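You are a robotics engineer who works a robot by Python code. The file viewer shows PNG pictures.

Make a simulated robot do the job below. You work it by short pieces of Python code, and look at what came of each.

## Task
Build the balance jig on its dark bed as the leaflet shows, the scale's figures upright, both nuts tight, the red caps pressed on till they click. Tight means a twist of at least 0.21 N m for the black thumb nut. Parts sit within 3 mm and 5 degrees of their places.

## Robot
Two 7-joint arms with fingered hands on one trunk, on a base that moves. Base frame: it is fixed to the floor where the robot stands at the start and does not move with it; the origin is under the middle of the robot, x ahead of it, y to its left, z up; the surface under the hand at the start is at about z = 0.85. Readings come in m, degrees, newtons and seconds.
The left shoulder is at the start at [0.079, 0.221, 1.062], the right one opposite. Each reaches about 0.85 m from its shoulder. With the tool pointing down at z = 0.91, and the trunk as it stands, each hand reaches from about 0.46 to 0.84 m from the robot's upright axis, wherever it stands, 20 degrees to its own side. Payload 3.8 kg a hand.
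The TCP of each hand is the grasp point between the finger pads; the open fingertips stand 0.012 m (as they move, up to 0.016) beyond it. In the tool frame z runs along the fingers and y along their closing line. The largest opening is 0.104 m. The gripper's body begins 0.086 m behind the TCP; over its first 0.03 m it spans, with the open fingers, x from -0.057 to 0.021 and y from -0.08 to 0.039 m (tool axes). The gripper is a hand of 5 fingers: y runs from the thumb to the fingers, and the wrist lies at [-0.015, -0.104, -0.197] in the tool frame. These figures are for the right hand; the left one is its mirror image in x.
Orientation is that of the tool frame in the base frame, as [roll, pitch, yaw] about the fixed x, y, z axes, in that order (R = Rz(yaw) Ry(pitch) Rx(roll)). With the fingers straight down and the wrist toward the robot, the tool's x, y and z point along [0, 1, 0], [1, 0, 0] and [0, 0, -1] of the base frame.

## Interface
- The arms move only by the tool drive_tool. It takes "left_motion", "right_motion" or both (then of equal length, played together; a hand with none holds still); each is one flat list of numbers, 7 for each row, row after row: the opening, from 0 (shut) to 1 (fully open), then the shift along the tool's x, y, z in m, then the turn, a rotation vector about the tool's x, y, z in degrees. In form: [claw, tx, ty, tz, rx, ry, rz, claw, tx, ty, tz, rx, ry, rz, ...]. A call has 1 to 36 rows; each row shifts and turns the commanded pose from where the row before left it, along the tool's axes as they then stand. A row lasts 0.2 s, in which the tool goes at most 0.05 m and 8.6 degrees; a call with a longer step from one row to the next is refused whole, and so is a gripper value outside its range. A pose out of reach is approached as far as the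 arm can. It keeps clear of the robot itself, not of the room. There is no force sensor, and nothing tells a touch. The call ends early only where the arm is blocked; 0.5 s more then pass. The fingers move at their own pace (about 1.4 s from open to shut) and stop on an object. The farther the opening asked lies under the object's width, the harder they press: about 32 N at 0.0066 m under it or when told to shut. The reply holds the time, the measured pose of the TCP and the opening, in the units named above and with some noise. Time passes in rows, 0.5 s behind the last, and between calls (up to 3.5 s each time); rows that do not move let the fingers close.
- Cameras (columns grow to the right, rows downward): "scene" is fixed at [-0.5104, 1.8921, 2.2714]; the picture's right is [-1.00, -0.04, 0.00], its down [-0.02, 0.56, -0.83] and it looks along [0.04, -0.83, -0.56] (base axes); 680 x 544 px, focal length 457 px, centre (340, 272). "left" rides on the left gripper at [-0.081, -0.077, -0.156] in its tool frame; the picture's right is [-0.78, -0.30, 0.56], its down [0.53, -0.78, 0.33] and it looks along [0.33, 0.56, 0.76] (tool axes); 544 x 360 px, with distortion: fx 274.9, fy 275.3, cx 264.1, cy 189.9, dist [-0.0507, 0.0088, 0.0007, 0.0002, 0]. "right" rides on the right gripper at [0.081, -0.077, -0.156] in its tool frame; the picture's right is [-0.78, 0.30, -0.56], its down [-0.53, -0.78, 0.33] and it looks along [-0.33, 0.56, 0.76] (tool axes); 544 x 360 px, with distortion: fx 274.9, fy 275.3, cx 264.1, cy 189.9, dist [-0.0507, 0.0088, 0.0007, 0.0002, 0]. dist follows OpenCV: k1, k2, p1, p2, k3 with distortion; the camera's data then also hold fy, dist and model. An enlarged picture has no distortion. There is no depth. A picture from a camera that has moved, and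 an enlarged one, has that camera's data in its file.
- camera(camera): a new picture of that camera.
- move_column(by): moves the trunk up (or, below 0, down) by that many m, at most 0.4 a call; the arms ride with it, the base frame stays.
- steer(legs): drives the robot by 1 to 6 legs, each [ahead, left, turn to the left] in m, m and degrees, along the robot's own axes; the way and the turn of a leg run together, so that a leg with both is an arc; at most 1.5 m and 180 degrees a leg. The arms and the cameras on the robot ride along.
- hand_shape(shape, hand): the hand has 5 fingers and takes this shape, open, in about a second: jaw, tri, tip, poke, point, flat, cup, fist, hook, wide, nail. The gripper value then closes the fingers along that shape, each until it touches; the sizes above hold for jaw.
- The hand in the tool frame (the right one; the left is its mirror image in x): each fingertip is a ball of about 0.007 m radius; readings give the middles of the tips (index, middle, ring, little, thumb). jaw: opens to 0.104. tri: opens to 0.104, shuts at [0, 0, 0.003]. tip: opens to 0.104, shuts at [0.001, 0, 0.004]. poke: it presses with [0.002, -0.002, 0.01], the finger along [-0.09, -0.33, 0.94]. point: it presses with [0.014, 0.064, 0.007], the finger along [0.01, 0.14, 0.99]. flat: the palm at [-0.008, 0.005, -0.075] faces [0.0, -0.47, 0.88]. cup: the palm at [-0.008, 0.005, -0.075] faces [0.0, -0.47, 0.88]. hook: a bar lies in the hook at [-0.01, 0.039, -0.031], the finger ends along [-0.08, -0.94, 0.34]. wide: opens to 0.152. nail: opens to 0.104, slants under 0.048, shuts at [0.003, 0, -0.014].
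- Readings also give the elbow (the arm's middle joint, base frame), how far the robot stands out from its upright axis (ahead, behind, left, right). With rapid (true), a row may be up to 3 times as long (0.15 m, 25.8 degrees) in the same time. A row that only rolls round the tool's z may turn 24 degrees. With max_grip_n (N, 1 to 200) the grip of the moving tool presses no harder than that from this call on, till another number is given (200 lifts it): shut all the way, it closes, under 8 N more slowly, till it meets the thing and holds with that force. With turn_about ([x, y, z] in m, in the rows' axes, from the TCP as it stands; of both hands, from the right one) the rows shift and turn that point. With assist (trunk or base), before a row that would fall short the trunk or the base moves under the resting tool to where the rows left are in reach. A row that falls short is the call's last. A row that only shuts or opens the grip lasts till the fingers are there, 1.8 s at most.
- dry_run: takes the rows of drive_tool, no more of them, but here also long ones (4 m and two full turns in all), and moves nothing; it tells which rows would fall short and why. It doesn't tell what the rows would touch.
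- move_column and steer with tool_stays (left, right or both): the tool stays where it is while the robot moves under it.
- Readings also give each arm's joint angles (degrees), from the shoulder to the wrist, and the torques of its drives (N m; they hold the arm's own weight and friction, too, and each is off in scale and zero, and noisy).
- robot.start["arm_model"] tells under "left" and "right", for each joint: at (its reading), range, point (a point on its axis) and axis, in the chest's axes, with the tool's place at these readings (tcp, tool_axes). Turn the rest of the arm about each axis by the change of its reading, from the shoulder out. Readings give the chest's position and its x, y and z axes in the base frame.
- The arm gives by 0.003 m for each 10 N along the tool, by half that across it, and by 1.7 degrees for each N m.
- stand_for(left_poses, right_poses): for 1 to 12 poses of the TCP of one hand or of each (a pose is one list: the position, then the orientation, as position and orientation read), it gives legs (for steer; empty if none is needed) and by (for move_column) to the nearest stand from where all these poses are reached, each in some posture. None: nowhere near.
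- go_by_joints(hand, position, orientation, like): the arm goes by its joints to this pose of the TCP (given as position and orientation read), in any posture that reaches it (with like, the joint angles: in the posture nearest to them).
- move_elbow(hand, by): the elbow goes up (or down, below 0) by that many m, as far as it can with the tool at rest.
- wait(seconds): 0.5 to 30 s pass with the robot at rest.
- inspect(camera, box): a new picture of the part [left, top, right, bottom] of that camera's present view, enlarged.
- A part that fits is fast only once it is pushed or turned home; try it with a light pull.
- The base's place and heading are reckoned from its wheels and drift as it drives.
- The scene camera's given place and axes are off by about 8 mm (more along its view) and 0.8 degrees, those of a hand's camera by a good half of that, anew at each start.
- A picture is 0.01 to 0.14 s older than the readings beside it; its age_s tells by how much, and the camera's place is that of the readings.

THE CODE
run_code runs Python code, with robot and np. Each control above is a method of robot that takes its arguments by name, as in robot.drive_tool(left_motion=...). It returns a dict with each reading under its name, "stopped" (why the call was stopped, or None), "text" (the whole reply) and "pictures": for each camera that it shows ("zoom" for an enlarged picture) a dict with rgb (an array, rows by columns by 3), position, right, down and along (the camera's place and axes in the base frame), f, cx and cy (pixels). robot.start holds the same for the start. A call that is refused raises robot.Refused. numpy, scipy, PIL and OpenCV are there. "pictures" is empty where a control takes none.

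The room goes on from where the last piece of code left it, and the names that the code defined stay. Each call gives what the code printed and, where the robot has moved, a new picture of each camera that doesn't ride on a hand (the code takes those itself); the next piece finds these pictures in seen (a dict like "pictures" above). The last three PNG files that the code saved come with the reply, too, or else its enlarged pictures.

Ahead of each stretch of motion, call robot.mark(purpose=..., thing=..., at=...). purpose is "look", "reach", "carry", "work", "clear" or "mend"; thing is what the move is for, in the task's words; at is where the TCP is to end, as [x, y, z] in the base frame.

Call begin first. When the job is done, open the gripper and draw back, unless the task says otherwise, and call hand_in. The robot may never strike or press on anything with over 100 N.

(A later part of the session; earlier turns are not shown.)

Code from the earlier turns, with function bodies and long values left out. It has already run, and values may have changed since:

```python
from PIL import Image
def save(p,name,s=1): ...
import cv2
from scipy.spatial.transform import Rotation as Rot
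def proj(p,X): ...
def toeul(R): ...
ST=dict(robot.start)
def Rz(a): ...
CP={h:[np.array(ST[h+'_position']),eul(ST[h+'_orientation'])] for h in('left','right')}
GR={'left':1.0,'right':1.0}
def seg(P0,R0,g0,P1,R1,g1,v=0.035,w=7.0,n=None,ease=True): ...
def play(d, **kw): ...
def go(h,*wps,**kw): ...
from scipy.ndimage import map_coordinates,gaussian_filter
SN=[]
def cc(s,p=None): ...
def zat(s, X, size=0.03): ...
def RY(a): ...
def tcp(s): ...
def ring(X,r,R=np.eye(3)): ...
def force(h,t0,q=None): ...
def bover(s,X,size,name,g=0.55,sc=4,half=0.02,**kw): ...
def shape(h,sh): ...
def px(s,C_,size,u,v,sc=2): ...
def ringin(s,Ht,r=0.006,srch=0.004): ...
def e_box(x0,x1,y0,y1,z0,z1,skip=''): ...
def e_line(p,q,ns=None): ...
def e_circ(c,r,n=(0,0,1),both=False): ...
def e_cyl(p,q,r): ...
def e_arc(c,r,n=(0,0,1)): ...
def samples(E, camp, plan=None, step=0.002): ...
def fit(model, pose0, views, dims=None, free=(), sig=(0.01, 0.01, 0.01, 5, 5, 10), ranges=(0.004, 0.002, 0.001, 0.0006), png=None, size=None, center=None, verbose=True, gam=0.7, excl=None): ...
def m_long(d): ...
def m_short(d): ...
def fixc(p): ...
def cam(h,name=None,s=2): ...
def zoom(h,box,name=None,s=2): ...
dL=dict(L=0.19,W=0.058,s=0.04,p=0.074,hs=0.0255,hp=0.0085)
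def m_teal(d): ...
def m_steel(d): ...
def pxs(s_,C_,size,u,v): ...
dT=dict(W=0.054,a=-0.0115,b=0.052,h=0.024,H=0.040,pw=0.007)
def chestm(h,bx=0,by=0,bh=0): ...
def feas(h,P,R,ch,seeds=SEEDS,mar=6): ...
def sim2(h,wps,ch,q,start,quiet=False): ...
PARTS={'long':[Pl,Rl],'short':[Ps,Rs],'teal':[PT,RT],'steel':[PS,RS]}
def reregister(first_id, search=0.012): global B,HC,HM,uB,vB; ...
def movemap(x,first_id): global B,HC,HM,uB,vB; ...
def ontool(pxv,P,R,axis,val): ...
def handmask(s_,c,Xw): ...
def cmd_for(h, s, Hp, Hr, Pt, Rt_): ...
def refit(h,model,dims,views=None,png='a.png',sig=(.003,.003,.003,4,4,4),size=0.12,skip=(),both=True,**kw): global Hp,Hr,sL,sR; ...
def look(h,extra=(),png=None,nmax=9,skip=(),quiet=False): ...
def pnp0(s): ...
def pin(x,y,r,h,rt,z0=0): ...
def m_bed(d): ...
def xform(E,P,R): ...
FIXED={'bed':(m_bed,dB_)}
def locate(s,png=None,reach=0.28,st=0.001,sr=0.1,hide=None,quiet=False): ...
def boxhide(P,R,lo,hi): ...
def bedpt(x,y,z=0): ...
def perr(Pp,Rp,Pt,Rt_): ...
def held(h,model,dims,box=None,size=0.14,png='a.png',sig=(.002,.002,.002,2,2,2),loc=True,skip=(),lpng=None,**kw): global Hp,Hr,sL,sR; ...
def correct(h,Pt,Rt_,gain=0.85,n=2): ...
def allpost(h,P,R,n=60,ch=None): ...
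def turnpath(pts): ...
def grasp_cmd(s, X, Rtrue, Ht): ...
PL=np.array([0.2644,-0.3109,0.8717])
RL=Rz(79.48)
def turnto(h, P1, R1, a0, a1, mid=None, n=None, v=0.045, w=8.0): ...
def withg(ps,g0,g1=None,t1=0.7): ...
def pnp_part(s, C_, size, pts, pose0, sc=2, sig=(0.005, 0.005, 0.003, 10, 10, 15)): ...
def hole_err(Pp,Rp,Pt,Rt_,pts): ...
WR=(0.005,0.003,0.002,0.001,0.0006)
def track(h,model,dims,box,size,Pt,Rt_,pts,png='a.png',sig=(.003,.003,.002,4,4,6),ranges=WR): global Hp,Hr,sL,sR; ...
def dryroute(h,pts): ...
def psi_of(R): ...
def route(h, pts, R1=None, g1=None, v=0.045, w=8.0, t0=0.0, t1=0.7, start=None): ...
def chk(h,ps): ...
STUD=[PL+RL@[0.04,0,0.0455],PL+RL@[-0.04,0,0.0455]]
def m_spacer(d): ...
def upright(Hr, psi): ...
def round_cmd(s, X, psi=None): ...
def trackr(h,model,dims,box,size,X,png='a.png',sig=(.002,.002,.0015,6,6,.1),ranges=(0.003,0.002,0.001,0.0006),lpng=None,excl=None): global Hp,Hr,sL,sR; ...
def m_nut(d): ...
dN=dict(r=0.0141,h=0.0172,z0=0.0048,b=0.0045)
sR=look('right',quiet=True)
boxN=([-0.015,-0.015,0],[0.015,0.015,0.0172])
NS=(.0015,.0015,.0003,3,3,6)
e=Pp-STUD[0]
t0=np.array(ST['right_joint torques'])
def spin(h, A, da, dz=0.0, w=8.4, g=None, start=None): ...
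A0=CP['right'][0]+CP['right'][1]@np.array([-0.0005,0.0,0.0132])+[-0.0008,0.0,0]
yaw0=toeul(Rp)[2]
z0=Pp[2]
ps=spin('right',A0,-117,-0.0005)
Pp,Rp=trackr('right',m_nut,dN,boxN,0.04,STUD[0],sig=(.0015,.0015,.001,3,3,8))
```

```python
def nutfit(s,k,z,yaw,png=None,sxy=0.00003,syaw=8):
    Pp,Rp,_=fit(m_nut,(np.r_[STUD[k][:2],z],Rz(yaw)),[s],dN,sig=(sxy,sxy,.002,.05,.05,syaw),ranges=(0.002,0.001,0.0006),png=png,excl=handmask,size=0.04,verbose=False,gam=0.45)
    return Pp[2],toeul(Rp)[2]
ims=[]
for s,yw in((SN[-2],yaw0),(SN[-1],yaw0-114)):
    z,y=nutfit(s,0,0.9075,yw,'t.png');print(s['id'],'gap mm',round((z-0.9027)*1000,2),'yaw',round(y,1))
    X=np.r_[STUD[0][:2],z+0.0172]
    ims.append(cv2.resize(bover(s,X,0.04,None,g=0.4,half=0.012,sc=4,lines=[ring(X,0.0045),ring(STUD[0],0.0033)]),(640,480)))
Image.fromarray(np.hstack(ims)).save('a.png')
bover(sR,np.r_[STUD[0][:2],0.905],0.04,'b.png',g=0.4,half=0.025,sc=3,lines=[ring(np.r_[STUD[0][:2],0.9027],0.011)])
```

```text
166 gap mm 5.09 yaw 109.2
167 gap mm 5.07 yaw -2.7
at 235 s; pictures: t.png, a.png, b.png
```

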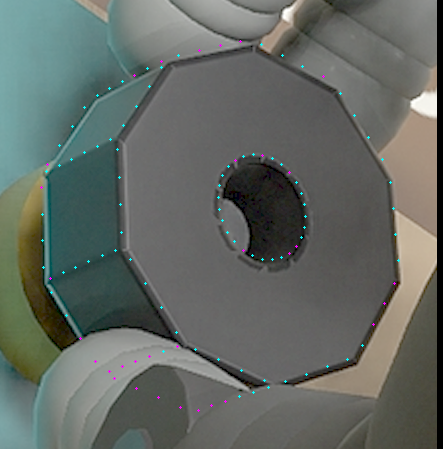

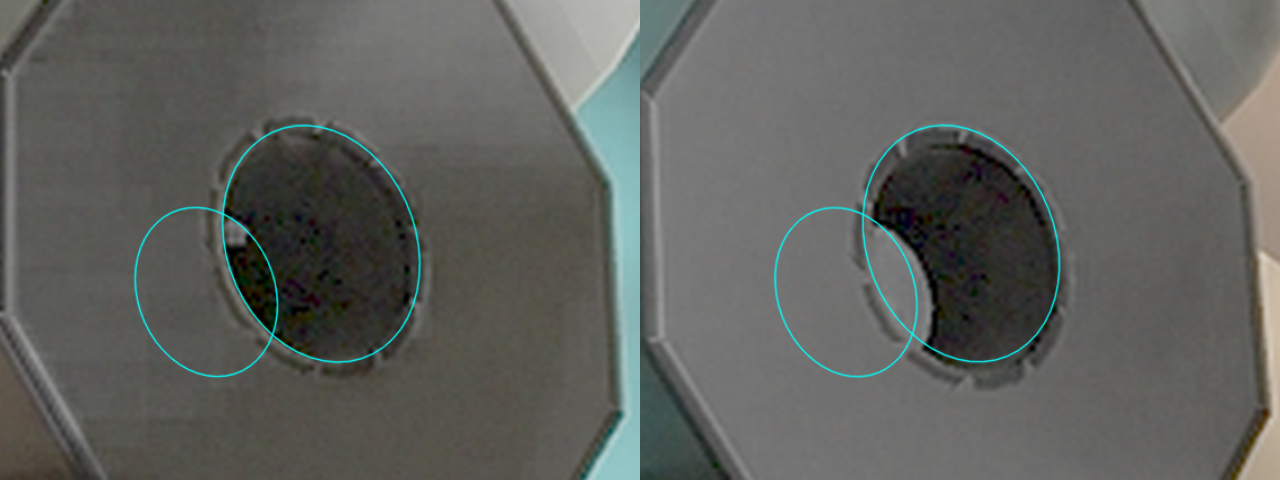

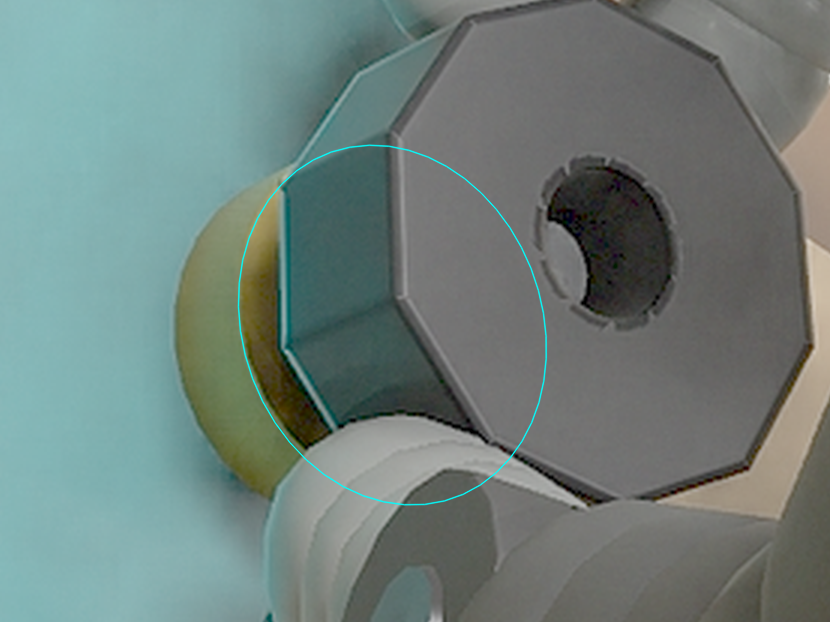

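```python
def rollrows(h,da,g,w,dz=0.0,start=None):
    P0,R0=start or CP[h];n=int(np.ceil(abs(da)/w-1e-9))
    return [(P0+[0,0,dz*t],Rz(da*t)@R0,g) for t in np.arange(1,n+1)/n]
def nutlook(k,z,yaw,png='a.png'):
    global sR
    sR=look('right',quiet=True);P,R=tcp(sR);locate(sR,hide=boxhide(np.r_[STUD[k][:2],z],np.eye(3),*boxN),quiet=True);P,R=tcp(sR)
    Pp,Rp,_=fit(m_nut,(np.r_[STUD[k][:2],z],Rz(yaw)),[sR],dN,sig=(.001,.001,.001,1,1,10),ranges=(0.003,0.002,0.001,0.0006),png='t.png',excl=handmask,size=0.04,verbose=False,gam=0.45)
    # slide along the line of sight onto the stud's axis
    C=cc(sR)['position'];X=Pp+Rp@[0,0,0.0172];d=X-C;t=((STUD[k]-C)[:2]@d[:2])/(d[:2]@d[:2]);X2=C+t*d;z2=X2[2]-0.0172;y=toeul(Rp)[2]
    print('t',ST['time'],'psi %.1f'%psi_of(R),'nut yaw %.1f'%y,'gap %.2f'%((z2-0.9027)*1000),'side %.2f'%(np.linalg.norm((X2-STUD[k])[:2])*1000),'axis',Rp[:,2].round(3),'tcp-stud',((P-STUD[k])*1000).round(1),'tcp-cmd',((P-sR['cmd'][0])*1000).round(1),'twist %.2f'%Rot.from_matrix(R@sR['cmd'][1].T).as_rotvec(degrees=True)[2],'w',ST['right_width'])
    print('   tq',ST['right_joint torques'],'tips',(np.array(ST['right_fingertips'])[[0,1,4]]*1000).round(1).tolist())
    a=cv2.resize(np.array(Image.open('t.png')),(480,480));b=cv2.resize(bover(sR,X2,0.04,None,g=0.4,half=0.012,sc=4,lines=[ring(X2,0.0045),ring(STUD[k],0.0033)]),(640,480))
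    Image.fromarray(np.hstack([a,b])).save(png);return z2,y
zN,yN=nutlook(0,0.9075,-3,'a0.png')
AX0=np.r_[STUD[0][:2]+[0.0003,-0.001],0]
P1=np.r_[AX0[:2],CP['right'][0][2]-0.0003]
ps=seg(*CP['right'],0.17,P1,RY(-29),0.17,w=7,n=3)
ps+=[(P1,RY(-29),0.36)]
ps+=rollrows('right',144,0.36,24,start=(P1,RY(-29)))
ps+=[(P1,RY(115),0.36),(P1,RY(115),0.17)]
if chk('right',ps): play({'right':ps},max_grip_n=12)
zN,yN=nutlook(0,zN,yN-20,'a1.png')
```

```text
t 234.6 psi -8.4 nut yaw -4.6 gap 5.06 side 0.42 axis [ 0.005 -0.009  1.   ] tcp-stud [-0.5  1.3  2.9] tcp-cmd [0.4 1.8 2.3] twist 0.50 w 0.0237
   tq [-2.12, 8.7, 6.96, -1.55, 0.12, 0.38, -0.16] tips [[7.7, 16.6, 3.6], [-8.6, 18.5, 4.3], [-0.1, -19.1, 2.8]]
12 rows: every row is in reach
right 
right t 239.8 P [ 0.2717 -0.2724  0.9193] o [-180.0, 0.0, -155.0] err mm [-0.3  0.2  1.8] deg [-0. -0.  0.] w 0.0237 q [82.0, 102.0, -97.0, 84.0, 121.0, -98.0, -136.0]
t 239.8 psi 115.0 nut yaw -22.5 gap 6.63 side 0.59 axis [0.001 0.003 1.   ] tcp-stud [ 0.7 -0.   4.4] tcp-cmd [0.4 1.  4.1] twist -0.02 w 0.0237
   tq [1.66, 3.65, 8.59, -0.14, 0.48, -0.53, -0.1] tips [[9.0, 18.1, 4.7], [-7.4, 17.9, 2.8], [-0.1, -19.1, 2.8]]
at 240 s; pictures: scene, a0.png, t.png, a1.png
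```

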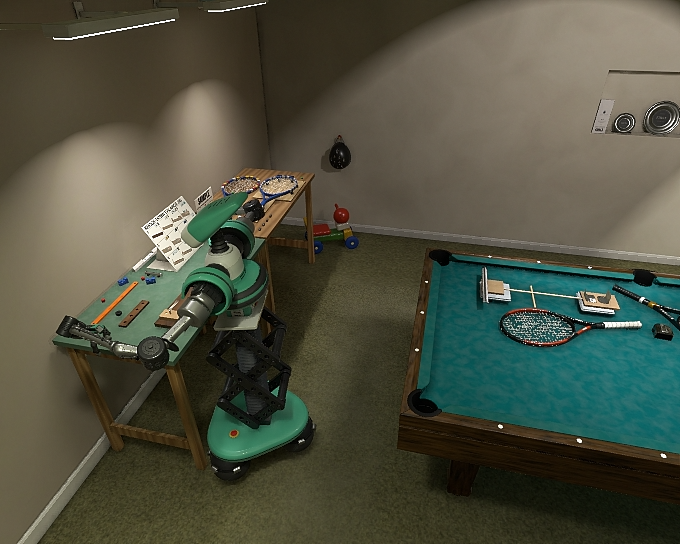

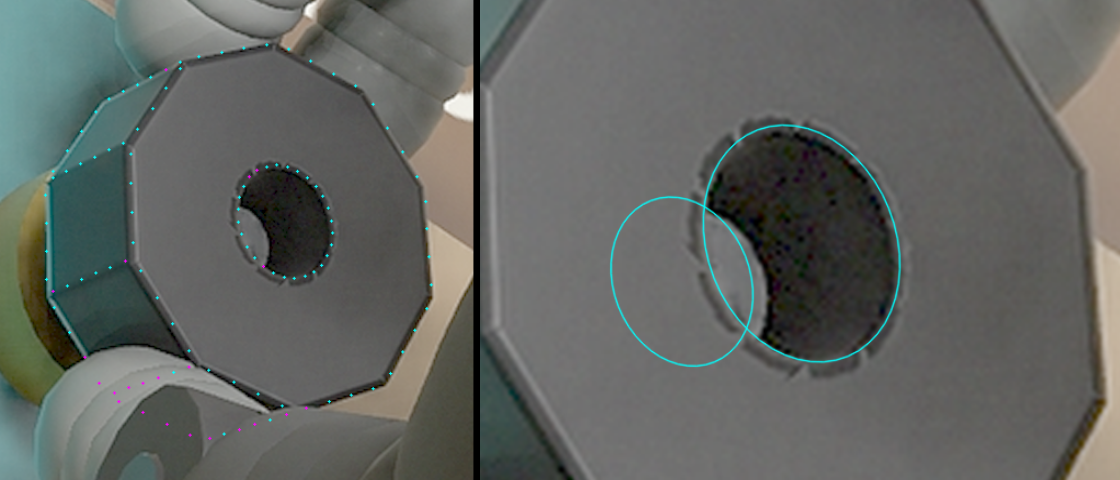

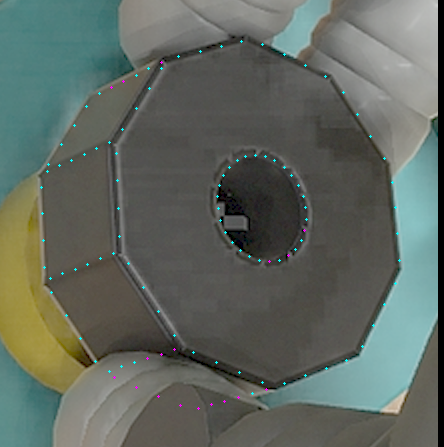

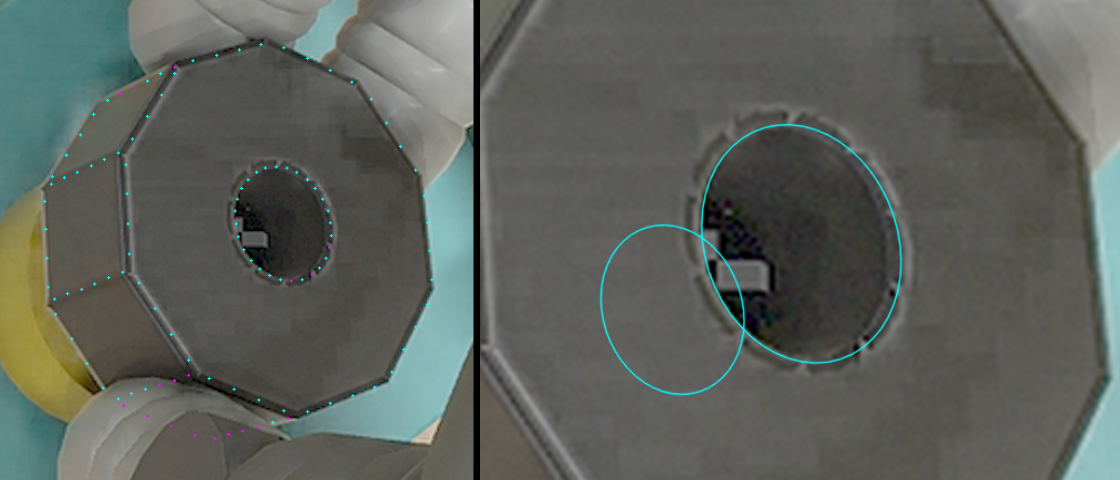

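```python
def nutgap(s,k,yaw,z0,png=None):
    # local measure: fit the spacer's visible rim and the nut in one picture; the nut is taken to be on the spacer's axis
    sp=PARTS['sp%d'%k][0];C=cc(s)['position'];hide=boxhide(np.r_[sp[:2],z0],np.eye(3),[-0.0155,-0.0155,0.003],[0.0155,0.0155,0.0175])
    Pn_,Rn_,_=fit(m_nut,(np.r_[sp[:2],z0],Rz(yaw)),[s],dN,sig=(.001,.001,.001,.5,.5,10),ranges=(0.003,0.002,0.001,0.0006),excl=handmask,size=0.04,verbose=False)
    X=Pn_+Rn_@[0,0,0.0172];az=(X-C)[:2]/np.linalg.norm((X-C)[:2])
    t=zat(s,X,0.04);c=cc(s,t);im=np.sqrt(t['rgb'].astype(float)).mean(2);out=[]
    # the stud top's far edge in the bore, along the line of sight
    u=np.arange(-0.0042,0.0042,0.00005);pts=X+np.c_[u[:,None]*az,0*u];prof=0
    for o in(-0.0006,-0.0003,0,0.0003,0.0006):
        uv=proj(c,pts+np.r_[-az[1],az[0],0]*o);prof=prof+map_coordinates(im,[uv[:,1],uv[:,0]],order=1)
    g=-np.gradient(gaussian_filter(prof,2));j=8+g[8:-8].argmax();d=X+np.r_[u[j]*az,0]-C
    depth=(0.0033-u[j])*(-d[2])/np.linalg.norm(d[:2]);return depth,u[j],g[j]
ps=rollrows('right',-144,0.17,18,dz=-0.0006)
try: play({'right':ps})
except robot.Refused as e: print('refused',e);play({'right':rollrows('right',-144,0.17,18)})
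zN,yN=nutlook(0,0.9065,yN-144,'a1.png')
for s,y in((SN[-3],-4.6),(SN[-1],yN)):
    d=nutgap(s,0,y,0.9068);print(s['id'],'stud top below nut top %.2f'%(d[0]*1000),'-> gap %.2f'%((d[0]-0.0027)*1000),d[1:])
```

```text
right t 242.4 P [ 0.2719 -0.2724  0.9191] o [179.7, -0.2, 60.8] err mm [-0.1  0.2  2.2] deg [ 0.  -0.4 -0.2] w 0.0221 q [12.0, 138.0, -74.0, 128.0, 138.0, 15.0, -9.0]
t 242.4 psi -29.1 nut yaw -160.6 gap 4.97 side 0.64 axis [ 0.003 -0.009  1.   ] tcp-stud [ 0.1 -0.7  1.4] tcp-cmd [-0.2  0.3  1.7] twist -0.12 w 0.0221
   tq [0.3, 13.35, 2.59, -2.99, 0.06, 0.15, -0.23] tips [[9.0, 18.1, 4.7], [-9.4, 18.0, 4.5], [-1.1, -18.9, 3.7]]
168 stud top below nut top 7.08 -> gap 4.38 (np.float64(-0.0022500000000000115), np.float64(3.5079505963204447))
170 stud top below nut top 6.52 -> gap 3.82 (np.float64(-0.0015500000000000158), np.float64(4.299871736279447))
at 242 s; pictures: scene, t.png, a1.png
```

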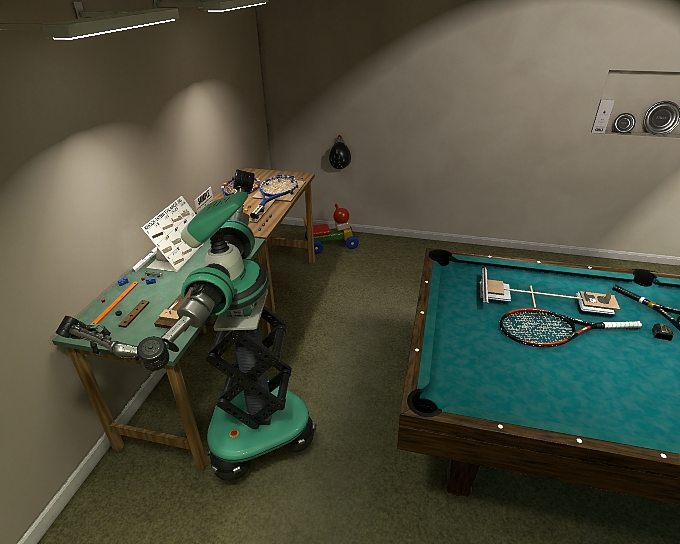

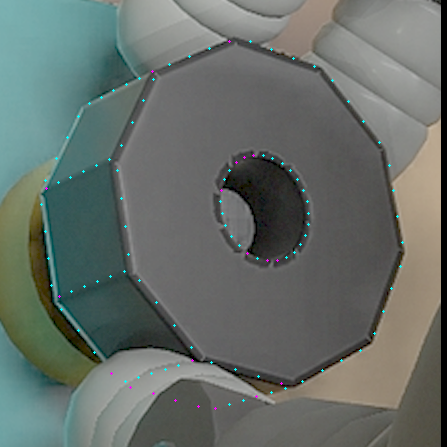

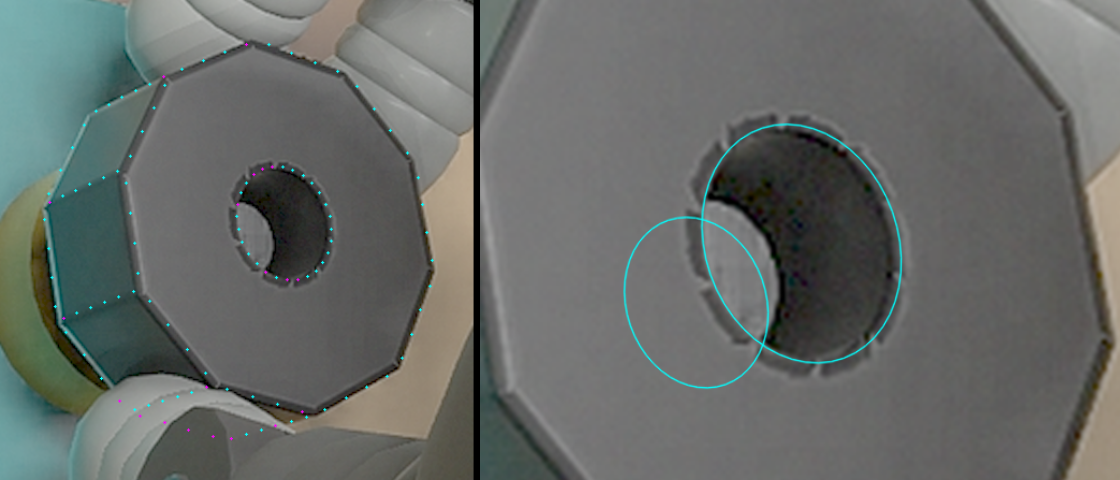

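```python
def cycle(a_hi,a_lo,gopen=0.36,gshut=0.17,dz=-0.0003,w=18,N=12):
    P1,R1=CP['right'];a=psi_of(R1);Rh=Rz(a_hi-a)@R1
    ps=[(P1,R1,gopen)]+rollrows('right',a_hi-a,gopen,24)+[(P1,Rh,gshut)]+rollrows('right',a_lo-a_hi,gshut,w,dz=dz,start=(P1,Rh))
    return play({'right':ps},max_grip_n=N)
for i in range(3):
    cycle(115,-29);y0=yN
    zN,yN=nutlook(0,zN-0.001,yN-144,'a%d.png'%i);d=nutgap(sR,0,yN,zN-0.0008);lag=(yN-y0+144+180)%360-180
    print('   lag %.1f'%lag,'gap by stud top %.2f'%((d[0]-0.0027)*1000))
    if abs(lag)>9: break
```

```text
right t 249.2 P [ 0.2704 -0.2728  0.9175] o [179.7, 0.3, 61.1] err mm [-1.6 -0.2  0.9] deg [-0.4 -0.1  0.1] w 0.023 q [12.0, 138.0, -74.0, 129.0, 138.0, 16.0, -9.0]
t 249.2 psi -28.8 nut yaw 60.1 gap 4.05 side 0.32 axis [-0.002 -0.007  1.   ] tcp-stud [-0.4  0.4  0.8] tcp-cmd [-0.7  1.4  1.5] twist 0.16 w 0.023
   tq [0.97, 13.94, 3.28, -3.69, 0.02, 0.55, -0.15] tips [[9.3, 17.1, 4.5], [-9.4, 18.0, 4.5], [0.2, -18.5, 2.3]]
   lag 4.7 gap by stud top 3.36
right t 255.9 P [ 0.2712 -0.2732  0.9188] o [180.0, -0.3, 60.9] err mm [-0.8 -0.6  2.5] deg [ 0.3 -0.1 -0.1] w 0.0241 q [12.0, 139.0, -74.0, 129.0, 135.0, 15.0, -6.0]
t 255.9 psi -29.0 nut yaw -81.4 gap 3.94 side 0.09 axis [ 0.005 -0.007  1.   ] tcp-stud [-0.2 -0.3  1.4] tcp-cmd [-0.5  0.7  2.3] twist 0.02 w 0.0241
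   tq [0.68, 12.99, 2.98, -3.21, 0.06, 0.42, -0.2] tips [[9.4, 17.9, 3.2], [-8.9, 18.7, 2.9], [0.2, -18.5, 2.3]]
   lag 2.5 gap by stud top 2.90
right t 262.7 P [ 0.2714 -0.2728  0.919 ] o [179.8, -0.1, 60.7] err mm [-0.6 -0.2  3. ] deg [-0.  -0.2 -0.3] w 0.0211 q [12.0, 138.0, -74.0, 129.0, 138.0, 15.0, -9.0]
t 262.7 psi -29.1 nut yaw 135.7 gap 3.44 side 0.41 axis [ 0.007 -0.008  1.   ] tcp-stud [-0.2 -0.   1.7] tcp-cmd [-0.5  1.   2.9] twist -0.11 w 0.0211
   tq [0.31, 13.29, 3.54, -3.87, 0.1, 0.61, -0.15] tips [[8.9, 17.5, 4.5], [-8.1, 18.0, 3.3], [0.2, -18.5, 2.3]]
   lag 1.1 gap by stud top 2.39
at 263 s; pictures: scene, a1.png, t.png, a2.png
```

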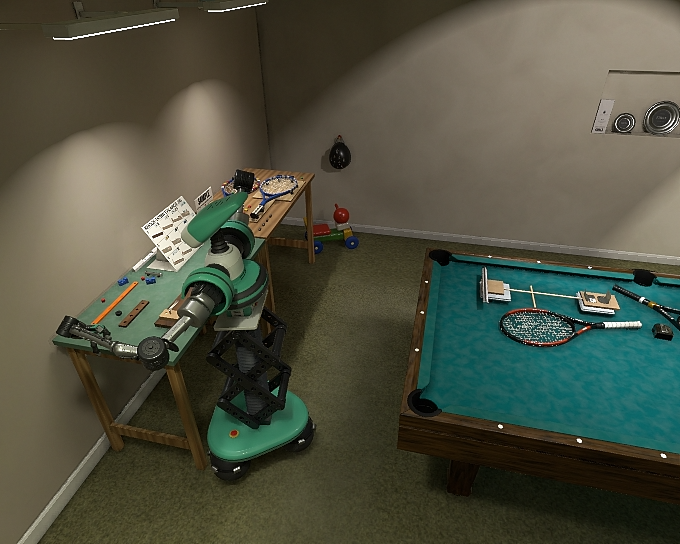

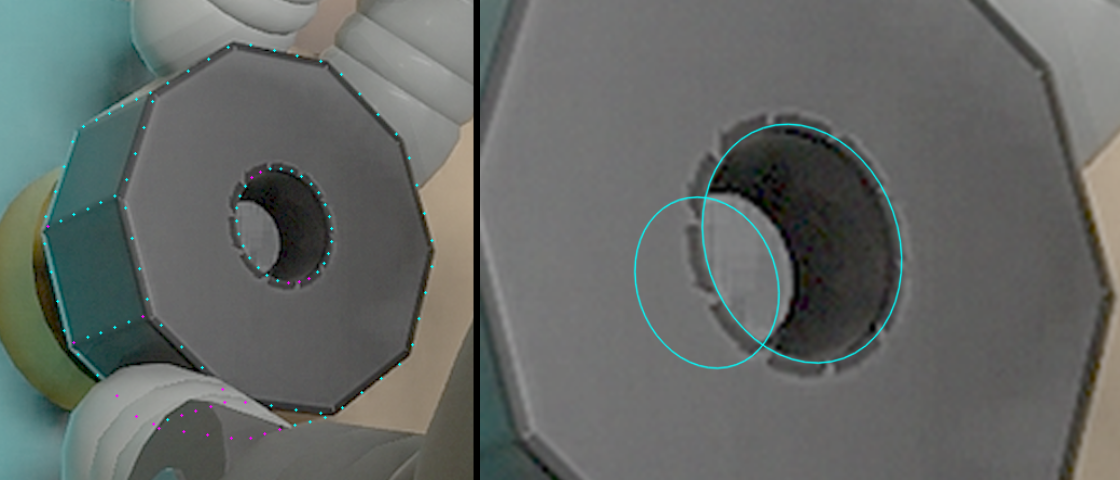

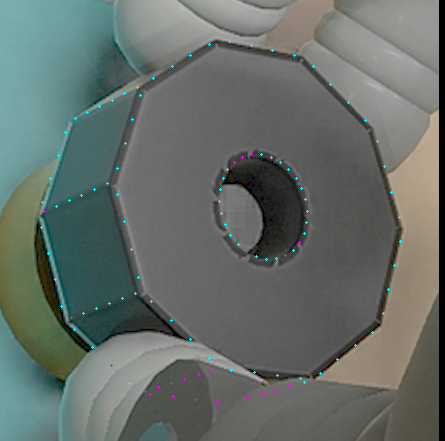

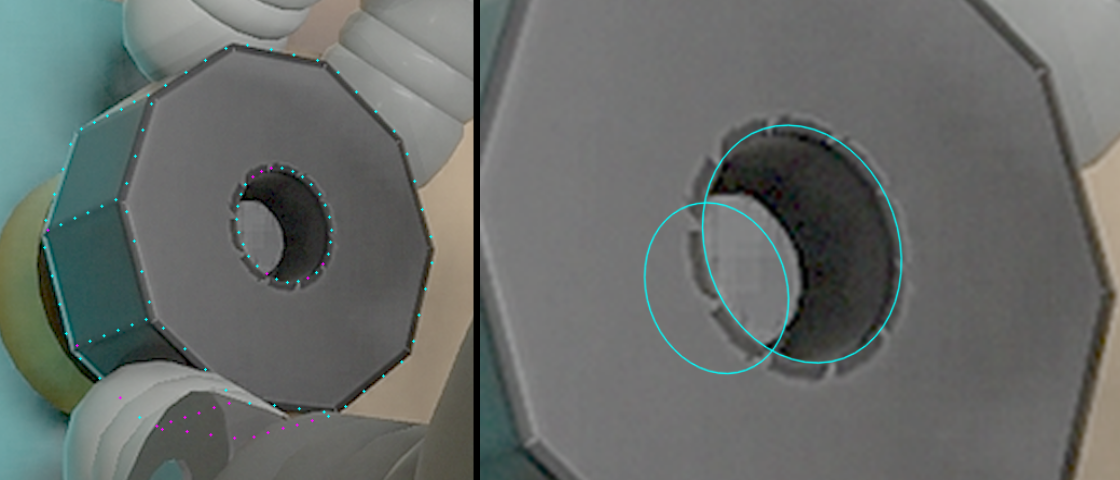

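```python
for i in range(6):
    cycle(115,-29,dz=-0.0004);y0=yN
    zN,yN=nutlook(0,zN-0.0007,yN-144,'a%d.png'%(i%2));d=nutgap(sR,0,yN,zN-0.0008);lag=(yN-y0+144+180)%360-180
    print('   lag %.1f'%lag,'gap by stud top %.2f'%((d[0]-0.0027)*1000))
    if abs(lag)>8 or d[0]-0.0027<0.0006: break
```

```text
right t 270.1 P [ 0.2715 -0.2727  0.9188] o [179.8, 0.0, 60.8] err mm [-0.5 -0.1  3.2] deg [-0.1 -0.2 -0.2] w 0.0229 q [12.0, 138.0, -74.0, 129.0, 137.0, 16.0, -8.0]
t 270.1 psi -29.1 nut yaw -5.8 gap 2.92 side 0.42 axis [ 0.004 -0.01   1.   ] tcp-stud [ 0.  -0.8  1.8] tcp-cmd [-0.3  0.2  3.4] twist -0.10 w 0.0229
   tq [-0.17, 11.8, 1.62, -2.71, -0.01, 0.12, -0.21] tips [[8.2, 17.3, 3.9], [-9.0, 16.9, 2.7], [0.2, -19.0, 1.7]]
   lag 2.6 gap by stud top 1.87
right t 276.8 P [ 0.2707 -0.2728  0.9184] o [-180.0, -0.1, 61.0] err mm [-1.3 -0.2  3.2] deg [ 0.1 -0.  -0. ] w 0.024 q [12.0, 138.0, -74.0, 128.0, 137.0, 15.0, -8.0]
t 276.8 psi -29.0 nut yaw -149.5 gap 2.61 side 0.56 axis [-0.002 -0.01   1.   ] tcp-stud [0.1 1.1 1. ] tcp-cmd [-0.2  2.1  3. ] twist -0.03 w 0.024
   tq [0.09, 13.14, 3.43, -3.87, 0.02, 0.64, -0.1] tips [[9.1, 16.6, 4.2], [-9.4, 19.2, 3.2], [-1.2, -19.0, 2.5]]
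   lag 0.3 gap by stud top 1.47
right t 283.4 P [ 0.271  -0.2734  0.9184] o [179.9, -0.1, 60.7] err mm [-1.  -0.8  3.6] deg [ 0.  -0.1 -0.3] w 0.0226 q [12.0, 138.0, -74.0, 128.0, 138.0, 15.0, -9.0]
t 283.4 psi -29.2 nut yaw 70.4 gap 1.82 side 0.24 axis [-0.001 -0.011  1.   ] tcp-stud [-0.7 -1.8  1.1] tcp-cmd [-1.  -0.8  3.5] twist -0.23 w 0.0226
   tq [0.44, 13.93, 3.48, -2.87, 0.01, 0.44, -0.09] tips [[9.3, 17.1, 3.7], [-8.9, 17.0, 2.9], [0.3, -18.9, 2.4]]
   lag 3.9 gap by stud top 0.96
right t 290.2 P [ 0.2714 -0.272   0.9192] o [179.8, -0.2, 61.1] err mm [-0.6  0.6  4.8] deg [ 0.1 -0.3  0.1] w 0.0218 q [13.0, 138.0, -75.0, 128.0, 136.0, 15.0, -8.0]
t 290.2 psi -28.9 nut yaw -73.4 gap 2.95 side 2.26 axis [-0.004 -0.01   1.   ] tcp-stud [-0.7  0.   0.8] tcp-cmd [-1.   1.   3.6] twist 0.13 w 0.0218
   tq [0.57, 14.29, 2.86, -4.98, 0.11, 0.65, -0.26] tips [[9.4, 14.6, 3.5], [-8.0, 18.4, 3.5], [0.0, -19.8, 2.9]]
   lag 0.1 gap by stud top 0.41
at 290 s; pictures: scene, a0.png, t.png, a1.png
```

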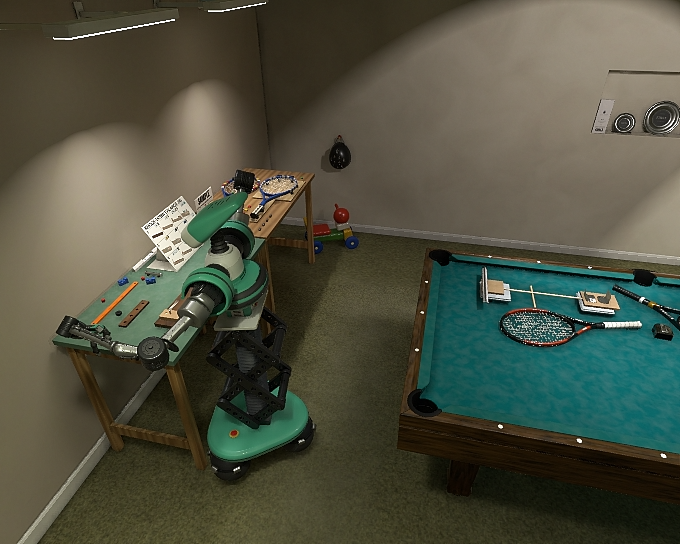

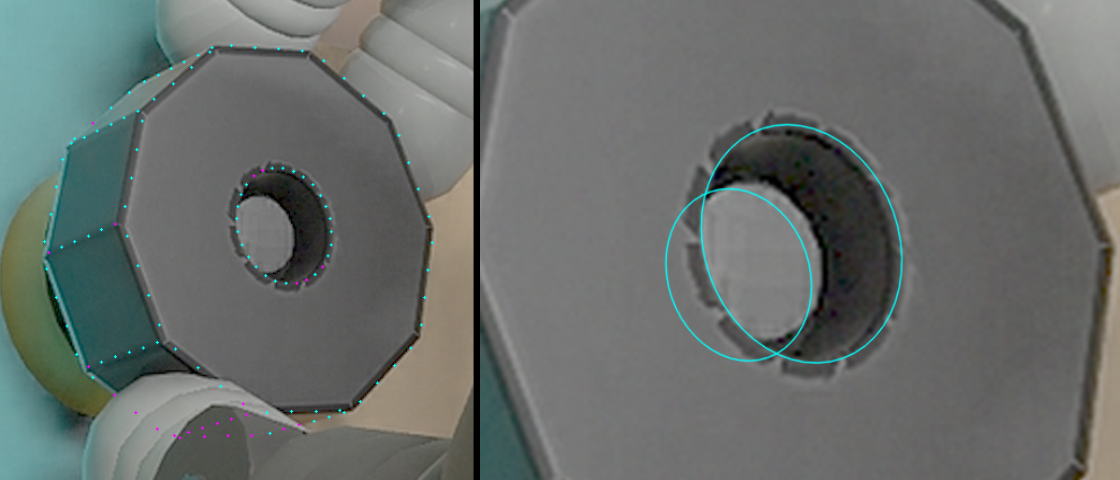

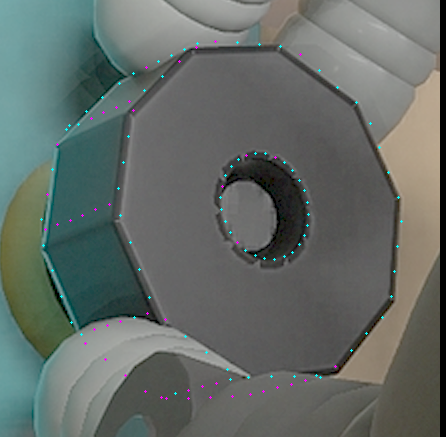

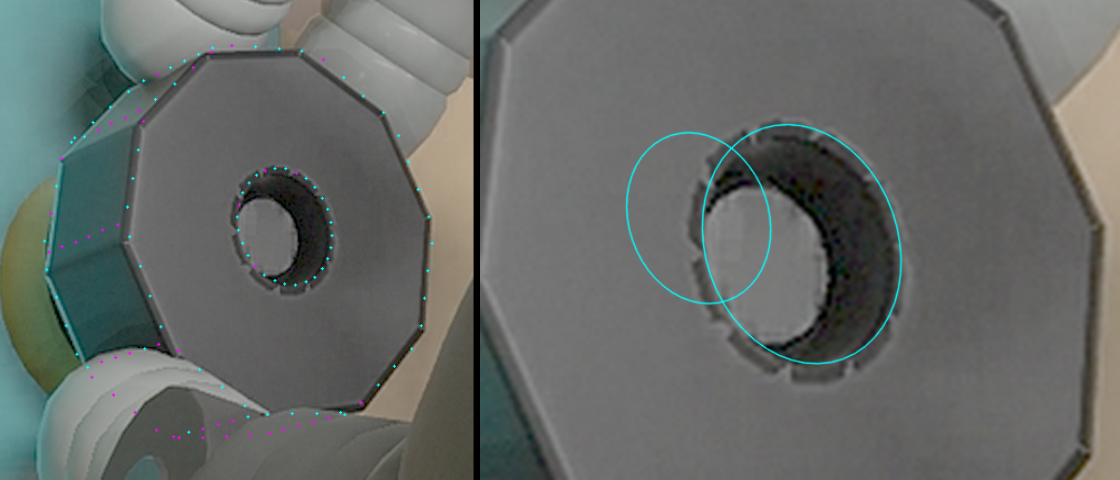

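```python
sR=look('right',quiet=True);F0=dict(FIXED)
FIXED={'bed':F0['bed']};locate(sR,'l.png',reach=0.35,hide=boxhide(PL,RL,[-0.095,-0.029,0],[0.095,0.029,0.05]));FIXED=F0
Pp,Rp,_=fit(m_teal,PARTS['teal'],[sR],dT,sig=(.003,.003,.002,3,3,4),png='a.png',excl=handmask,size=0.09);perr(Pp,Rp,*PARTS['teal'])
Pp,Rp,_=fit(m_long,PARTS['long'],[sR],dL,sig=(.003,.003,.002,3,3,4),png='b.png',excl=lambda s_,c,X:handmask(s_,c,X)|boxhide(PL,RL,[0.02,-0.027,0.0205],[0.09,0.027,0.045])(X,c['position']),size=0.2);perr(Pp,Rp,*PARTS['long'])
print(sR['rd'][0],tcp(sR)[0],CP['right'][0])
```

```text
located: tcp [ 0.2709 -0.2714  0.9181] shift [ 0.6  0.5 -0.9] -cmd [-1.1  1.1  3.7] deg [ 0.1  -0.31  0.15] 5 tiles
fit P [ 0.2745 -0.2379  0.8936] rpy [   0.71   -1.05 -101.6 ] moved mm [-3.4 -0.3  1.9] deg [-1.2 -0.5  0.1] sd [0.06 0.11 0.22] [0.17 0.16 0.09] {}
ERR mm [-3.4 -0.3  1.9] deg [-1.17 -0.49  0.1 ]
fit P [ 0.2608 -0.3123  0.8717] rpy [ 3.21 -0.67 79.31] moved mm [-3.6 -1.4  0. ] deg [ 1.2  3.  -0.1] sd [0.06 0.09 0.19] [0.1  0.15 0.04] {}
ERR mm [-3.6 -1.4  0. ] deg [ 1.24  3.03 -0.15]
[ 0.2714 -0.272   0.9192] [ 0.2709 -0.2714  0.9181] [ 0.272  -0.2726  0.9144]
at 290 s; pictures: l.png, a.png, b.png
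```

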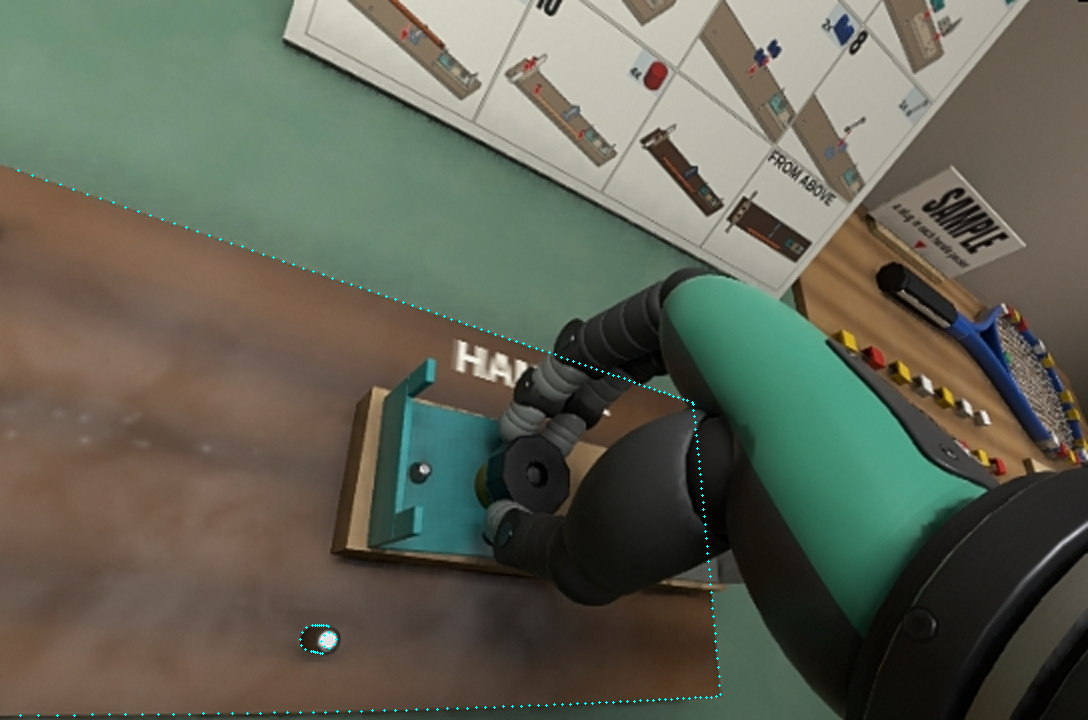

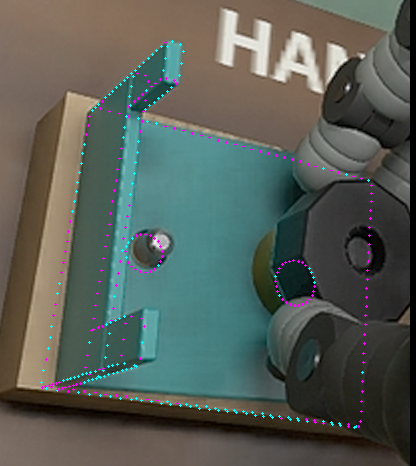

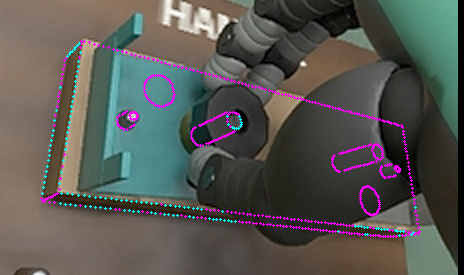

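```python
def m_stack(d): return e_box(-0.095,0.095,-0.029,0.029,0,0.02)+xform(m_teal(dT),np.array([0.074,0,0.02]),Rz(180+d['ty']*1000))+e_circ([0.074,0,0.0285],0.0015)+e_circ([0.04,0,0.0455],0.0033)
ims=[]
for dz in (0.002,0.004,0.007):
    Pp,Rp,d_=fit(m_stack,(PL+[0,0,dz],RL),[sR],dict(ty=-0.0011),free=('ty',),sig=(.003,.003,.003,4,4,2),png='t.png',excl=handmask,size=0.1,center=np.array([0.05,0,0.02]),ranges=WR,verbose=False)
    print(dz,((Pp-PL)*1000).round(1),(RL.T@Rot.from_matrix(Rp@RL.T).as_rotvec(degrees=True)).round(2),'stud',((Pp+Rp@[0.04,0,0.0455]-STUD[0])*1000).round(1));ims.append(cv2.resize(np.array(Image.open('t.png')),(520,400)))
Image.fromarray(np.hstack(ims)).save('a.png')
t=zoom('right',[150,170,290,300]);t['rgb']=(255*(t['rgb']/255.)**0.6).astype(np.uint8);save(t,'b.png',2)
t=zoom('right',[250,240,390,330]);t['rgb']=(255*(t['rgb']/255.)**0.6).astype(np.uint8);save(t,'c.png',2)
```

```text
0.002 [-1.9 -2.6 -0.5] [-0.51  0.7  -0.28] stud [-2.  -2.1 -1. ]
0.004 [-2.  -2.5  0.1] [-0.59  0.84 -0.29] stud [-2.1 -1.8 -0.4]
0.007 [-2.  -2.5  0.9] [-0.77  1.01 -0.3 ] stud [-2.3 -1.6  0.2]
at 290 s; pictures: a.png, b.png, c.png
```

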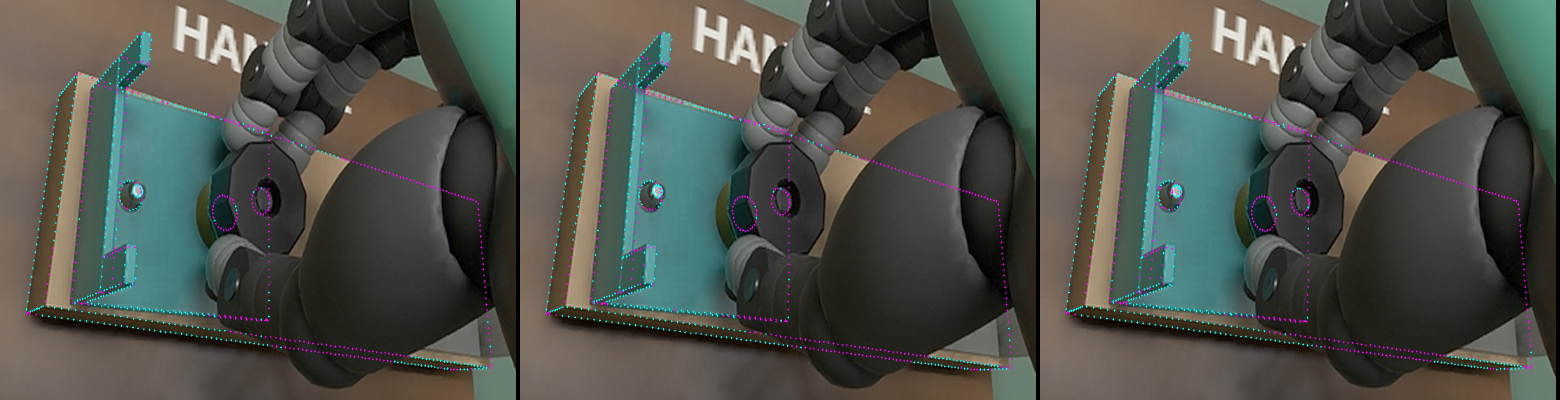

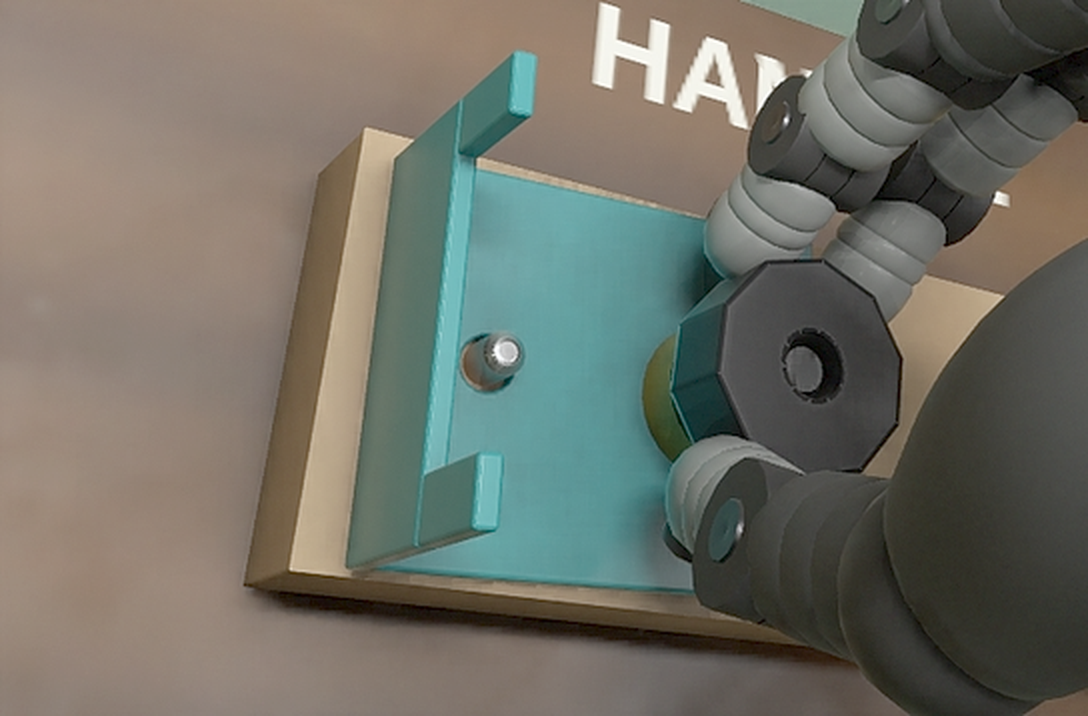

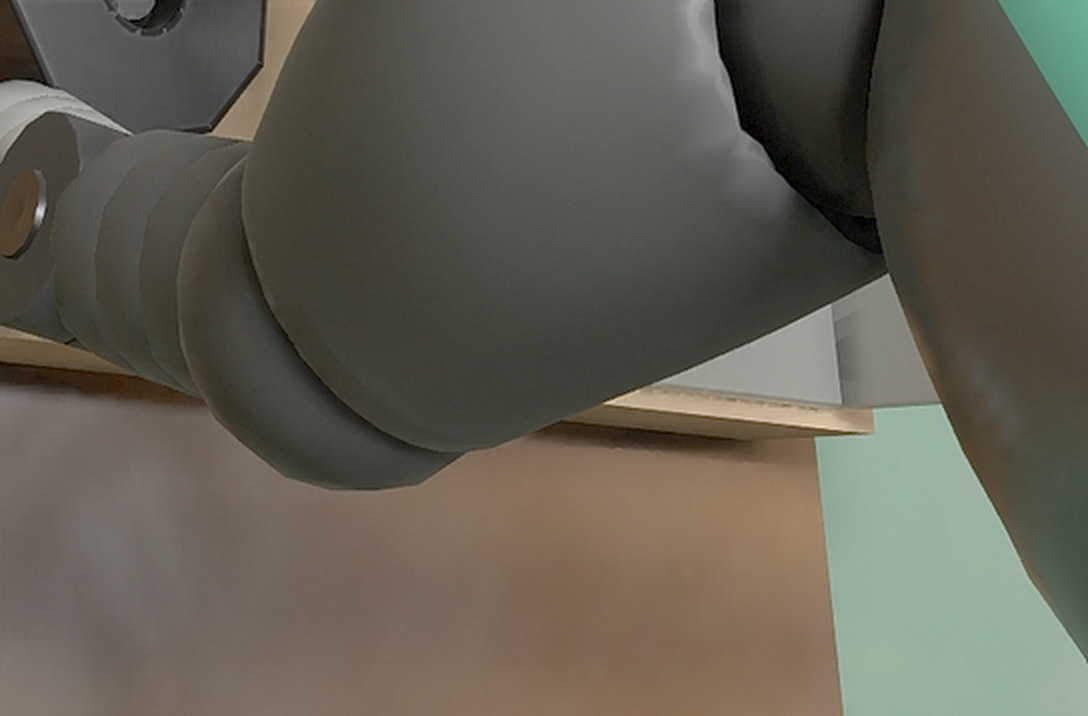

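```python
def boxlines(P,R,lo,hi):
    out=[]
    for e in e_box(lo[0],hi[0],lo[1],hi[1],lo[2],hi[2]): out.append(np.array([P+R@e[1],P+R@e[2]]))
    return out
def ovl(s,box,lines,name,g=0.6,sc=2):
    t=zoom(s['h'],box);c=cc(s,t);im=(255*(cv2.resize(t['rgb'],None,fx=sc,fy=sc,interpolation=cv2.INTER_CUBIC)/255.)**g).astype(np.uint8)
    for L_ in lines: cv2.polylines(im,[np.round(((proj(c,L_)+.5)*sc-.5)*16).astype(np.int32)],False,(0,255,255),1,cv2.LINE_AA,4)
    Image.fromarray(im).save(name);return c
Ls=boxlines(PL,RL,[-0.095,-0.029,0],[0.095,0.029,0.02])+boxlines(*PARTS['bed'],[-0.08,-0.36,-0.0001],[0.08,0.36,0])+boxlines(*PARTS['steel'],[-0.015,-0.027,0],[-0.012,0.027,0.056])
c1=ovl(sR,[290,250,400,330],Ls,'b.png');c2=ovl(sR,[150,170,290,300],Ls,'c.png')
print(PARTS['bed'][1].T@(PL-PARTS['bed'][0]))
```

```text
[-0.     -0.2499  0.0004]
at 290 s; pictures: b.png, c.png
```

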